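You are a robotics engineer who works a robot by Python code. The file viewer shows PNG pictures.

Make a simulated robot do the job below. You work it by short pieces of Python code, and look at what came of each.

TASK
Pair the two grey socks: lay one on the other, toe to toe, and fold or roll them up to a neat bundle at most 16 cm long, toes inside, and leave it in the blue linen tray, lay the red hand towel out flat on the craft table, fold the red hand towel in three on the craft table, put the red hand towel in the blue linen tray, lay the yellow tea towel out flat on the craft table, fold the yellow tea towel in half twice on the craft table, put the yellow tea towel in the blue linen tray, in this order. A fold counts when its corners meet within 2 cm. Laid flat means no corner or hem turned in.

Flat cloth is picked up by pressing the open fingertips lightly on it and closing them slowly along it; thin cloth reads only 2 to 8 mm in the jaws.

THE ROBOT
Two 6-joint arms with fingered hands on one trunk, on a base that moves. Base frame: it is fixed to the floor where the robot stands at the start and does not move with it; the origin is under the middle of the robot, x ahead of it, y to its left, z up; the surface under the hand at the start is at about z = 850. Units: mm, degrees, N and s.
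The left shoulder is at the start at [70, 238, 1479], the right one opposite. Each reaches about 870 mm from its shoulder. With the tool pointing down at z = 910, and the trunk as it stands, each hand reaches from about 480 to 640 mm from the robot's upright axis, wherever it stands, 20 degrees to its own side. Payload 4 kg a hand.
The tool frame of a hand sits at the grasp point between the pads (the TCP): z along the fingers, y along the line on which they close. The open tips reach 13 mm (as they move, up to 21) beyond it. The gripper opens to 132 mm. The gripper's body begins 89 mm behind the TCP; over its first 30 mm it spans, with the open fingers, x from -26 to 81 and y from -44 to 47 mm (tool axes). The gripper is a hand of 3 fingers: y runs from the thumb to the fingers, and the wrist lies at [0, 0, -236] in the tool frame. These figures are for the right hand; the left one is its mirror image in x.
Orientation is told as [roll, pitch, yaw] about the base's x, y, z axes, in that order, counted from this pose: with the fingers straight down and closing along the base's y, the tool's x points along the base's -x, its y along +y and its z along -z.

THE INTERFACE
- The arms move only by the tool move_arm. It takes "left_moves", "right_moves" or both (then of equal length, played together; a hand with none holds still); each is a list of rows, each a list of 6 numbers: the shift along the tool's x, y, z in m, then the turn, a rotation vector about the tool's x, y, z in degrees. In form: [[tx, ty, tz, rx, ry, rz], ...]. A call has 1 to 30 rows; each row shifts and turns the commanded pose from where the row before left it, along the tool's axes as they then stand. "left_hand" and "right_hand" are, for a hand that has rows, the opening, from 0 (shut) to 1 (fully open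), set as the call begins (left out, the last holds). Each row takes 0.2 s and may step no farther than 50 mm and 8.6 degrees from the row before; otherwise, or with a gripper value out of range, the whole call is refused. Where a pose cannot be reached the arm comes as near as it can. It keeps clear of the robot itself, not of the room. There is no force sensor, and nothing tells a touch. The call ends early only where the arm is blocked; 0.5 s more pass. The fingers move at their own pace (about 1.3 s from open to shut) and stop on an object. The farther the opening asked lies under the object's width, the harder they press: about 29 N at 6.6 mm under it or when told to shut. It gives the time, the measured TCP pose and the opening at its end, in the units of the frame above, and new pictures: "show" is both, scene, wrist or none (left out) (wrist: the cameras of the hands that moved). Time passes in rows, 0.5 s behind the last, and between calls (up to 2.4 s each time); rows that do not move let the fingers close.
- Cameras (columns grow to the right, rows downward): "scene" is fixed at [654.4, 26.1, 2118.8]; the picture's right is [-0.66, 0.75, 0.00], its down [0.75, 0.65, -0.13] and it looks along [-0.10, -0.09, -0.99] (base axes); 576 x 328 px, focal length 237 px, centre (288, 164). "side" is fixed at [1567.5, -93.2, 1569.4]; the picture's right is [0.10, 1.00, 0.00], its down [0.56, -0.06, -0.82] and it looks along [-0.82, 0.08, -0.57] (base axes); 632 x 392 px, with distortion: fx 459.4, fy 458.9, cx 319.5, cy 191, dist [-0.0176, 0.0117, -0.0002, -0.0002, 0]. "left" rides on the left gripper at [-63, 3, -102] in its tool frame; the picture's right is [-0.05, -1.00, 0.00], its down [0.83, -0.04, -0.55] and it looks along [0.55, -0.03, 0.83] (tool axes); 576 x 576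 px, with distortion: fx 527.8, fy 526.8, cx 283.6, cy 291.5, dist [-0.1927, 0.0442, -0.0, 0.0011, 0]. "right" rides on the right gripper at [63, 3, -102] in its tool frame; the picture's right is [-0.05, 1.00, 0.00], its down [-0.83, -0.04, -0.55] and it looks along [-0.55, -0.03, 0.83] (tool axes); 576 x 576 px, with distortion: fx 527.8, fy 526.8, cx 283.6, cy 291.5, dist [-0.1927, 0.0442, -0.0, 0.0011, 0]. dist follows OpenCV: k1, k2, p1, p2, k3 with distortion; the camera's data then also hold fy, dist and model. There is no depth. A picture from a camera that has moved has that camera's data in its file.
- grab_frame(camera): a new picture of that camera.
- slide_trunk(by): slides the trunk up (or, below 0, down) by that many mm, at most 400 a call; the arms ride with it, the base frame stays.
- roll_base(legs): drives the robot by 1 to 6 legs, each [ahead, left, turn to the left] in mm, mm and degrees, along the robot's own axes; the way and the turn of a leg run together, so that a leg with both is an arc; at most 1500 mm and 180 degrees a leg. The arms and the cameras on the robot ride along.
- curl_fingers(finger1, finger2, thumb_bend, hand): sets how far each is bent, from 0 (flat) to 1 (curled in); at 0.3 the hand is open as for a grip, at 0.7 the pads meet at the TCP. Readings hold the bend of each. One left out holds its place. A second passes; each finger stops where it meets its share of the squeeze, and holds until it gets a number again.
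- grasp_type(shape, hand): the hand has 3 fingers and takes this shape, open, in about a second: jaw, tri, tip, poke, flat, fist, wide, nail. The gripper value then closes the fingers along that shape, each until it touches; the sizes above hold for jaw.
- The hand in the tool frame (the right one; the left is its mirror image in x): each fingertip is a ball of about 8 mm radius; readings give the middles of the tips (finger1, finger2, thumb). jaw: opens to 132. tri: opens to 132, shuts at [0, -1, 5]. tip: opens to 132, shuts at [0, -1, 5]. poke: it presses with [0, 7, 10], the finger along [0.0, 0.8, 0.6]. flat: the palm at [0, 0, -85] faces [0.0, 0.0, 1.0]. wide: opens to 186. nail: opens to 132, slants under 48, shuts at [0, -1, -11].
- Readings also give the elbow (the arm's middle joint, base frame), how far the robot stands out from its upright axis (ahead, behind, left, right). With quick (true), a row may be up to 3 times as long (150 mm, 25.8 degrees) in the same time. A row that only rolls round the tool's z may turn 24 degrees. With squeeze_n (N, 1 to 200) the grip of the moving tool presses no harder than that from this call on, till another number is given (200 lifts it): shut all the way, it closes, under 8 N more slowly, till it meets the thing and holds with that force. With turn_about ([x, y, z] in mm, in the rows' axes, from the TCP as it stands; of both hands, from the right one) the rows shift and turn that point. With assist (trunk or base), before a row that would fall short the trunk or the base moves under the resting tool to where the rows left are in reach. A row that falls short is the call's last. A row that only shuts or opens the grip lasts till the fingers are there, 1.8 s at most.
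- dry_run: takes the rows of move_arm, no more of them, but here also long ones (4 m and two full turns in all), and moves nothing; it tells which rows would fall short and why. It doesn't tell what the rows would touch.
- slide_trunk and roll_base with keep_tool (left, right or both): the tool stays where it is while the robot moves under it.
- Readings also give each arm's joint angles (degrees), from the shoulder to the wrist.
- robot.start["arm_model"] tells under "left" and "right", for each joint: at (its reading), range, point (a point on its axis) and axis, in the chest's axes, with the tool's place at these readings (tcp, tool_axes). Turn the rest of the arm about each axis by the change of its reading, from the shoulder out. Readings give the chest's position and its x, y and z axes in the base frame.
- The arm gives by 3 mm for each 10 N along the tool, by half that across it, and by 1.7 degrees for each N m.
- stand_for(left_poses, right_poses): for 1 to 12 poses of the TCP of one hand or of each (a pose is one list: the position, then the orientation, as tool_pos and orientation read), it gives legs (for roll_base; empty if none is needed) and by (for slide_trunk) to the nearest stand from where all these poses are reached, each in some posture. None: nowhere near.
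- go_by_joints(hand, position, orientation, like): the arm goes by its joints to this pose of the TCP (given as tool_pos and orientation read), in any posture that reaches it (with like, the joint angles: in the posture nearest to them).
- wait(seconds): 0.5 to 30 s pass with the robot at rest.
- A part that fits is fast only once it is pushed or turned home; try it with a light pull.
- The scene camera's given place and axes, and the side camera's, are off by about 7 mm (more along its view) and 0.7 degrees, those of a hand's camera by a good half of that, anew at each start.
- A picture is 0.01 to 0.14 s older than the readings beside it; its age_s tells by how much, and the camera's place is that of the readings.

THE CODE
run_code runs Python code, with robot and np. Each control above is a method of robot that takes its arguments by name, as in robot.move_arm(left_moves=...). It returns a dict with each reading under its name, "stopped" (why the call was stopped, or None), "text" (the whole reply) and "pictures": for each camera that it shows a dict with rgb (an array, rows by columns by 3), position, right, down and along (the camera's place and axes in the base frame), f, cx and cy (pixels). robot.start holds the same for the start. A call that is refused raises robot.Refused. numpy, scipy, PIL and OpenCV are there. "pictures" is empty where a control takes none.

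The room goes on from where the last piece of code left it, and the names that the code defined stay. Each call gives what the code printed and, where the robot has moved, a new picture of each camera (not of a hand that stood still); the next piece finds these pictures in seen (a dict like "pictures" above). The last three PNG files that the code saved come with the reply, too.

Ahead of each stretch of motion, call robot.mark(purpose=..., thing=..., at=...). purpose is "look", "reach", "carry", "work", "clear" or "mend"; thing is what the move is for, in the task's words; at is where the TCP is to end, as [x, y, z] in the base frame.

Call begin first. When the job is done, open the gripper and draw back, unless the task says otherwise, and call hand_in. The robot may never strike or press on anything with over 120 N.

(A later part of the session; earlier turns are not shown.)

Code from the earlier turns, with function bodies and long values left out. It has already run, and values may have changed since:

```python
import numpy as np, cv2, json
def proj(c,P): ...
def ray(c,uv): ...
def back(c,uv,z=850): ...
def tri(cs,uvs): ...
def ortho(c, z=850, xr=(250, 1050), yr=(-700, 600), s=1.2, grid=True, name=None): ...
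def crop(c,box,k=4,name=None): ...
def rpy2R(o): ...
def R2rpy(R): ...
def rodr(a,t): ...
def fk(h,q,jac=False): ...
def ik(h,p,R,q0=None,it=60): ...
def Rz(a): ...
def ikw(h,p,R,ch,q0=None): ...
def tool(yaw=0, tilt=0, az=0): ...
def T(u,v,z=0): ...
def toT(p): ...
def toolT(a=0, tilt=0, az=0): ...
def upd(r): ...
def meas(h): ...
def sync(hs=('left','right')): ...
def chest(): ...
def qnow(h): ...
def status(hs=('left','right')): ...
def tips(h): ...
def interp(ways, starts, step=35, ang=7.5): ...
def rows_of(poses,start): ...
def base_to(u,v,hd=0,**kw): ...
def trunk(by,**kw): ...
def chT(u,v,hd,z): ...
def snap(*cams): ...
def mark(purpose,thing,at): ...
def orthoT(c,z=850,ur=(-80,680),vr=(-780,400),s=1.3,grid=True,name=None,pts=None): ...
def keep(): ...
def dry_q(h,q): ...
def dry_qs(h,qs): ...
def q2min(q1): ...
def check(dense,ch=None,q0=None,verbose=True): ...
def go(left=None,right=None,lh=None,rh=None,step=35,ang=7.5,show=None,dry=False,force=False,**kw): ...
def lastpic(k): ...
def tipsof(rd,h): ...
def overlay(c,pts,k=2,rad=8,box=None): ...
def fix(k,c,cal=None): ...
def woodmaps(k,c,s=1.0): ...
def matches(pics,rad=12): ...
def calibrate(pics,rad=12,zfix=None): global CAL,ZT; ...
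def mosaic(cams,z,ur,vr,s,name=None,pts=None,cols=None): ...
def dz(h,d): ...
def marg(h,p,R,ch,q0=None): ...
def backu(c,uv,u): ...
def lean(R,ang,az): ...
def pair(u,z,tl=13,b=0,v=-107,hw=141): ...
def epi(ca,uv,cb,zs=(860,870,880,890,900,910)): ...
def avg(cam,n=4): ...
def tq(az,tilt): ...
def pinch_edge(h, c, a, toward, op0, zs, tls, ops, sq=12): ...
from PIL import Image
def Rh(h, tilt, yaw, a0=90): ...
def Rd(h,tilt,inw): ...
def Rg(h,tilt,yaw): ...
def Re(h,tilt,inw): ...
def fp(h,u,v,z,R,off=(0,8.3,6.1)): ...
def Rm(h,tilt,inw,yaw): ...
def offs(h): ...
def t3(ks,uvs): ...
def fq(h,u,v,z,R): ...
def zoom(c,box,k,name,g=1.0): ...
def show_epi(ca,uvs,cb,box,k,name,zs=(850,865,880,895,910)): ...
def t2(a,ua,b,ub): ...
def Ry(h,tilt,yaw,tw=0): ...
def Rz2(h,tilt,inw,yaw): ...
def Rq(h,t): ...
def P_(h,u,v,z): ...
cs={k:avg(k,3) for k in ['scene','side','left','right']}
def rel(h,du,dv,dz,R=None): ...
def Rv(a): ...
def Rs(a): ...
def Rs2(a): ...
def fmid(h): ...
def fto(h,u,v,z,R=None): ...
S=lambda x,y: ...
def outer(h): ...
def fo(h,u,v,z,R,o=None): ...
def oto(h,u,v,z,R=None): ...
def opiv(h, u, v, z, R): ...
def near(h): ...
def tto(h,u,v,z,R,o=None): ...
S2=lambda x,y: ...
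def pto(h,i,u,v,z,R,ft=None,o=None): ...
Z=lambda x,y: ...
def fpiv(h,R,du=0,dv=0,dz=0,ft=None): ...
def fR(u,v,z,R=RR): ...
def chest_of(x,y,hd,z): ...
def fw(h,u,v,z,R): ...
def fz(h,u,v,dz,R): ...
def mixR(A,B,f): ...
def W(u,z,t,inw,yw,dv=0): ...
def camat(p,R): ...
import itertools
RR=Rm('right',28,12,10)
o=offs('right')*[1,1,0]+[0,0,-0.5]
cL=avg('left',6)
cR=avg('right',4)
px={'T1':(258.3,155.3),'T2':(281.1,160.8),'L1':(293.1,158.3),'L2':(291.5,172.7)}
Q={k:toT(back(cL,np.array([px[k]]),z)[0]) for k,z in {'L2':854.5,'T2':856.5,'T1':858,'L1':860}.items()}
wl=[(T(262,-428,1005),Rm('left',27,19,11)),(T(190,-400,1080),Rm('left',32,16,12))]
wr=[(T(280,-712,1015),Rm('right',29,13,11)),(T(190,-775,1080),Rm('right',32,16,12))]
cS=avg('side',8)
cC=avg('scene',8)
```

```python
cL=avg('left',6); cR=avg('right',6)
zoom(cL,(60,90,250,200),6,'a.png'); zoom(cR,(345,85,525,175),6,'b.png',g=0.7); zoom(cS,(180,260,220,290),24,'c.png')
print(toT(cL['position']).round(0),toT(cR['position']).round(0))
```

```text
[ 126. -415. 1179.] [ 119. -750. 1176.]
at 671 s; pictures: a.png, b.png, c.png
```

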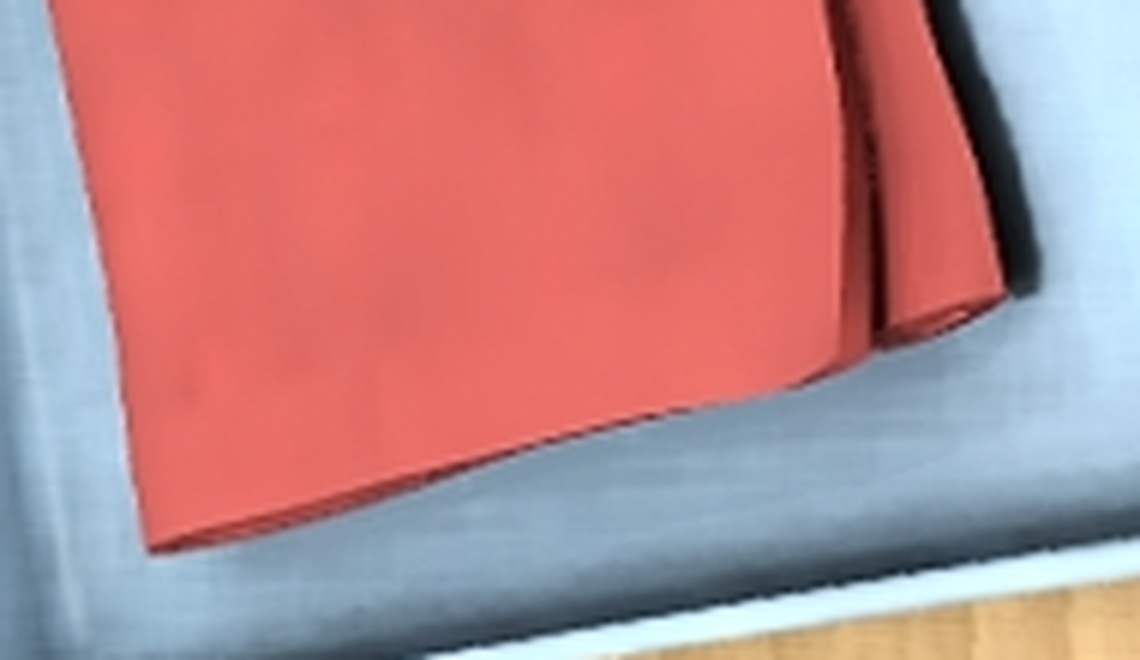

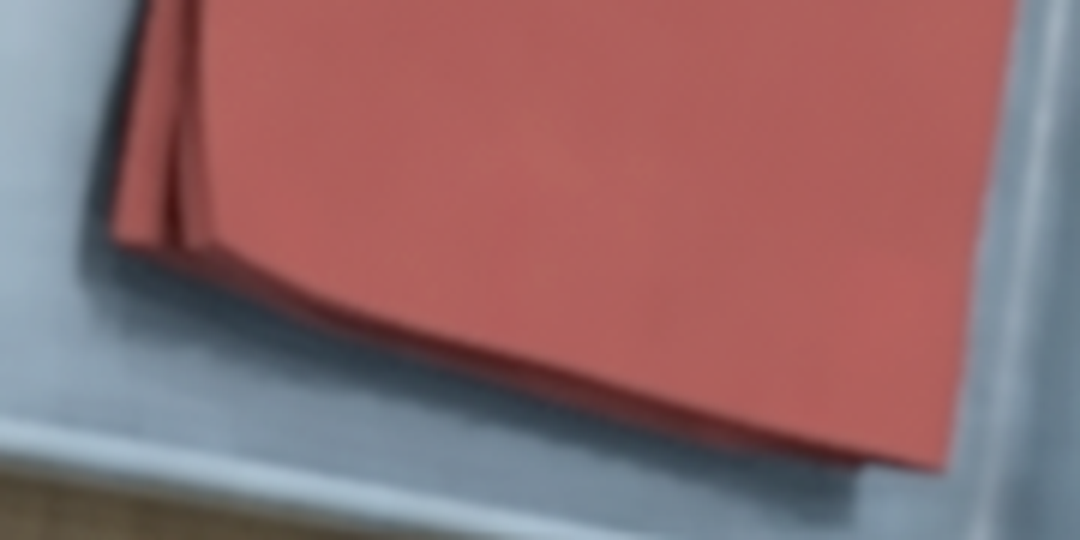

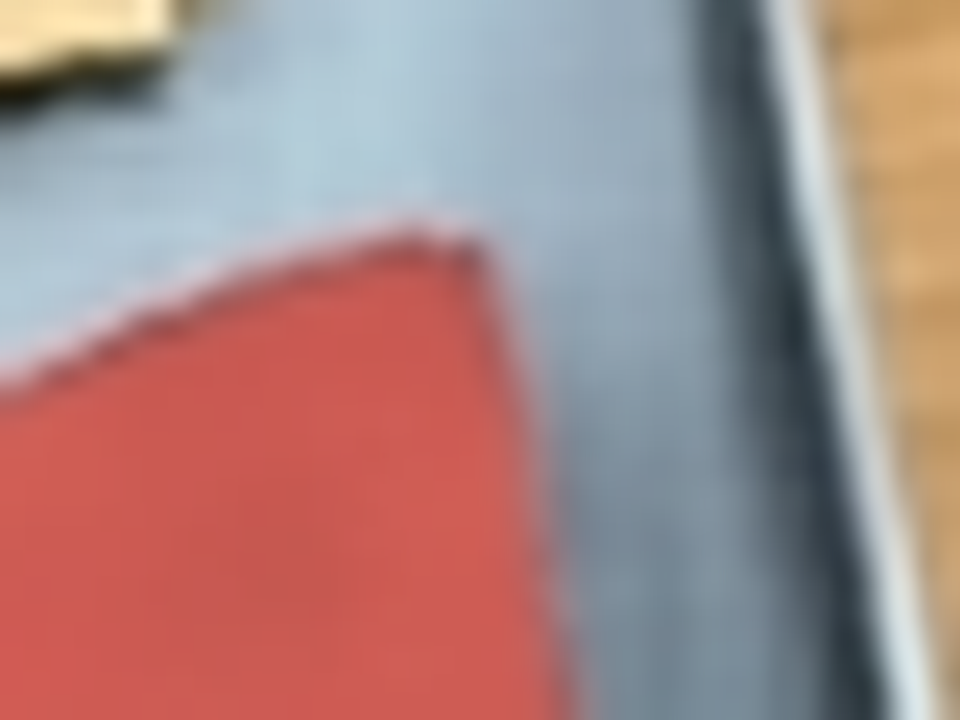

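```python
cs['l1']=cs['left']; cs['l2']=cL; cs['side']=cS; cC=avg('scene',12); cs['scene']=cC; cs['r1']=cs['right']; cs['r2']=cR
print(toT(cs['l1']['position']).round(0))
zoom(cs['l1'],(100,100,220,290),6,'a.png')
zoom(cL,(185,120,240,160),18,'b.png',g=0.8)
pc=proj(cC,np.array([T(372,-455,865)]))[0]; print(pc)
x0,y0=int(pc[0])-12,int(pc[1])-12; zoom(cC,(x0,y0,x0+24,y0+24),36,'c.png'); print(x0,y0)
for n,p in [('hem',(204.7,148.5)),('ridge',(198.7,150)),('crease',(227,139))]:
    print(n,[toT(back(cL,np.array([p]),z)[0]).round(1) for z in (860,866,872,878)])
```

```text
[ 226. -452. 1053.]
[222.92786696 183.29055884]
210 171
hem [array([ 384.2, -450. ,  860. ]), array([ 379.4, -449.3,  866. ]), array([ 374.5, -448.6,  872. ]), array([ 369.7, -448. ,  878. ])]
ridge [array([ 390.3, -449.8,  860. ]), array([ 385.3, -449.1,  866. ]), array([ 380.3, -448.5,  872. ]), array([ 375.4, -447.8,  878. ])]
crease [array([ 362.1, -453.5,  860. ]), array([ 357.7, -452.8,  866. ]), array([ 353.2, -452.1,  872. ]), array([ 348.8, -451.3,  878. ])]
at 671 s; pictures: a.png, b.png, c.png
```

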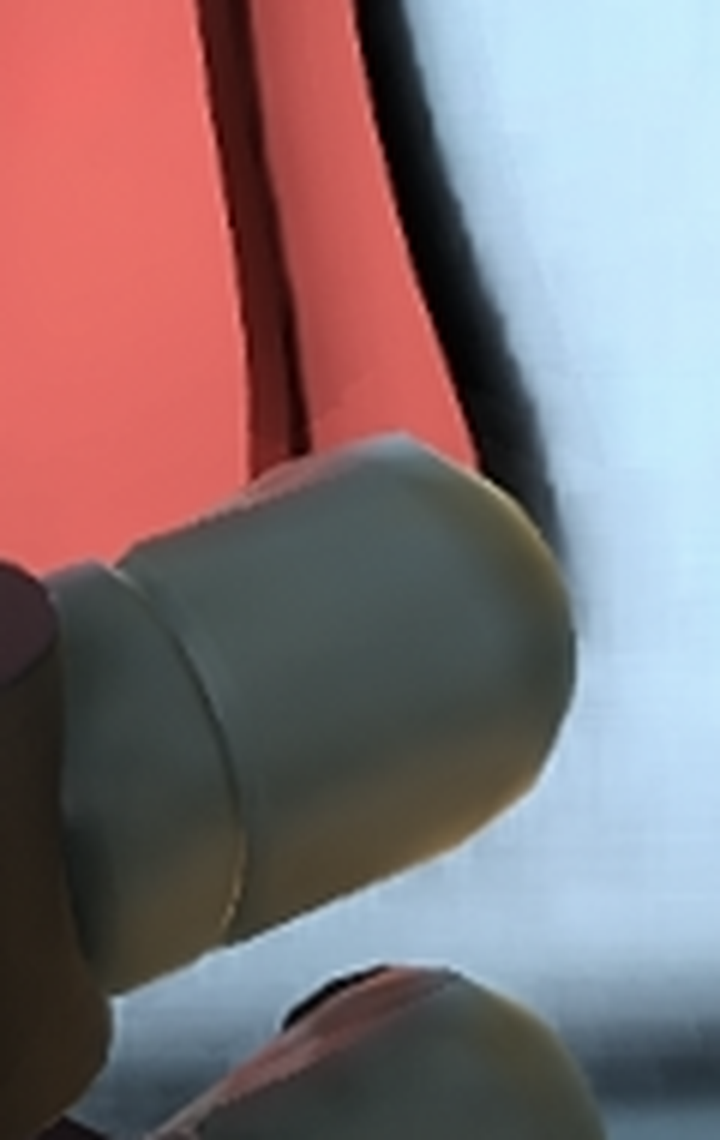

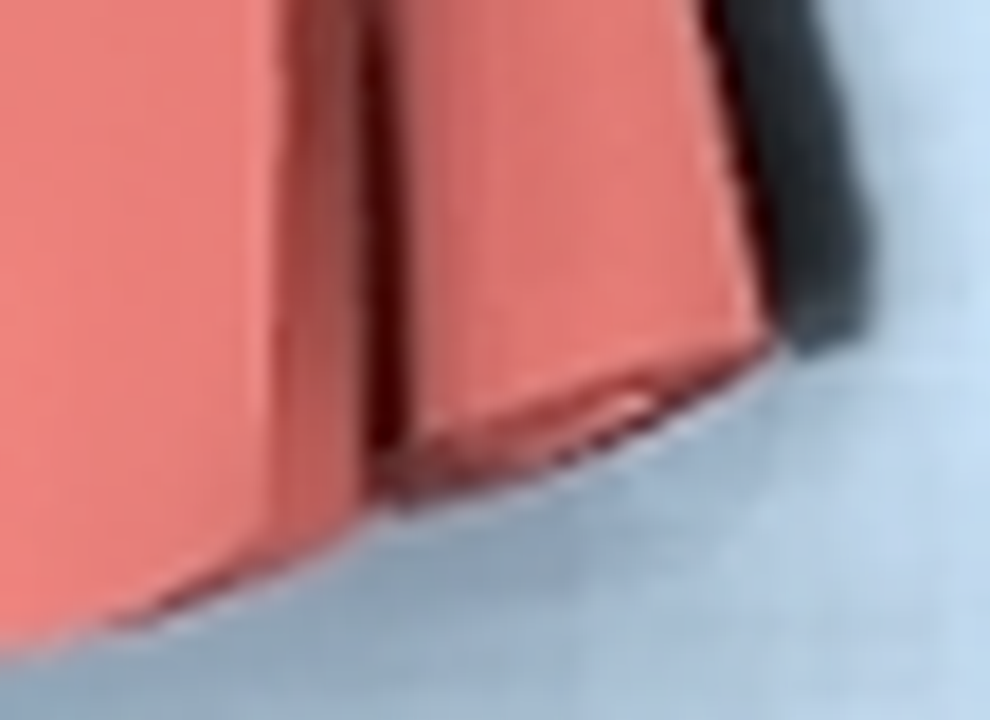

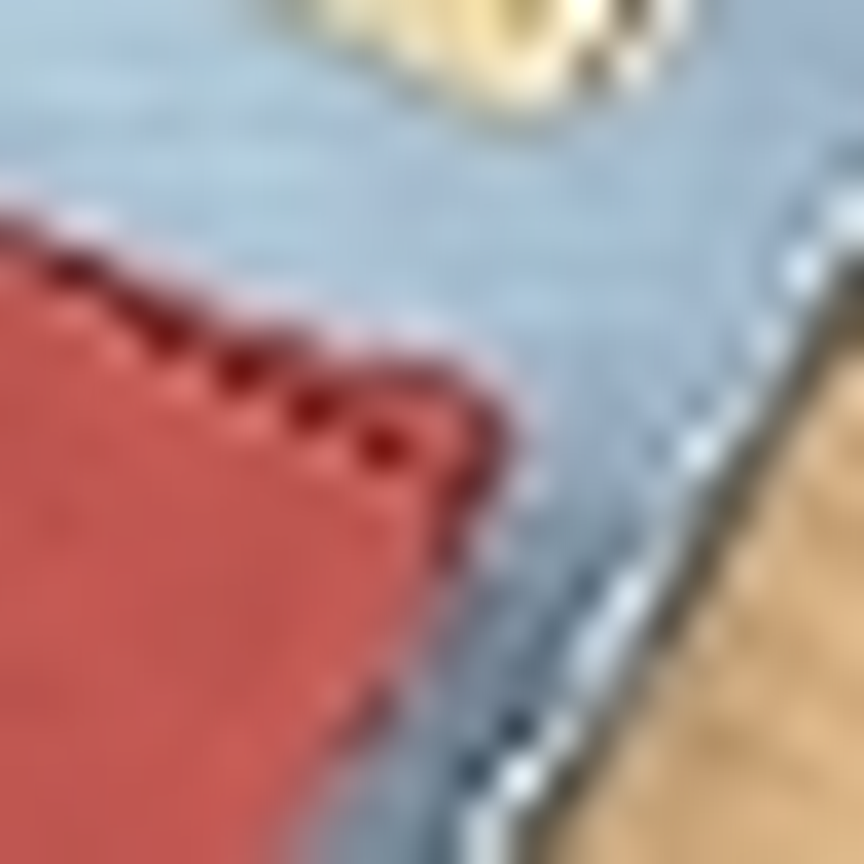

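```python
print('top corner',t3(['l2','side'],[(199.3,150.3),(199.4,269.7)]))
print('crease top',t3(['l2','side'],[(225.8,138.2),(197.0,269.0)]))
for n,p in [('ridge',(141.5,175)),('hem',(148.5,175)),('crease',(178,175))]:
    print(n,[toT(back(cs['l1'],np.array([p]),z)[0]).round(1) for z in (860,866,872,878)])
for n,p in [('gap',(210+385/36-.5,171+448/36-.5)),('outer',(210+455/36-.5,171+365/36-.5))]:
    print(n,[toT(back(cC,np.array([p]),z)[0]).round(1) for z in (862,870)])
print('right end',t3(['r2','side'],[(345+215/6-.5,85+243/6-.5),(20+219/4-.5,160+533/4-.5)]))
for n,p in [('r top',(380.3,125)),('r crease',(363.3,124.5))]:
    print(n,[toT(back(cR,np.array([p]),z)[0]).round(1) for z in (862,868,874,880)])
```

```text
top corner (array([ 378.3, -449. ,  873.9]), [1.0, 1.0])
crease top (array([ 361.6, -454.7,  862. ]), [0.7, 0.7])
ridge [array([ 386.5, -473.4,  860. ]), array([ 381.5, -472.8,  866. ]), array([ 376.5, -472.1,  872. ]), array([ 371.5, -471.5,  878. ])]
hem [array([ 382.4, -472.9,  860. ]), array([ 377.6, -472.2,  866. ]), array([ 372.7, -471.6,  872. ]), array([ 367.8, -471. ,  878. ])]
crease [array([ 365.9, -470.6,  860. ]), array([ 361.6, -470.1,  866. ]), array([ 357.2, -469.5,  872. ]), array([ 352.9, -468.9,  878. ])]
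gap [array([ 377.8, -469.4,  862. ]), array([ 377.1, -467.2,  870. ])]
outer [array([ 362.3, -466.8,  862. ]), array([ 361.7, -464.6,  870. ])]
right end (array([ 377.6, -697.5,  877.7]), [0.9, 0.9])
r top [array([ 390.9, -693.8,  862. ]), array([ 385.7, -694.9,  868. ]), array([ 380.5, -696. ,  874. ]), array([ 375.3, -697. ,  880. ])]
r crease [array([ 374.2, -696.5,  862. ]), array([ 369.4, -697.6,  868. ]), array([ 364.5, -698.6,  874. ]), array([ 359.6, -699.6,  880. ])]
at 671 s; pictures: none, as the robot has not moved
```

Request:
hand_in()

```text
Handed in.
```

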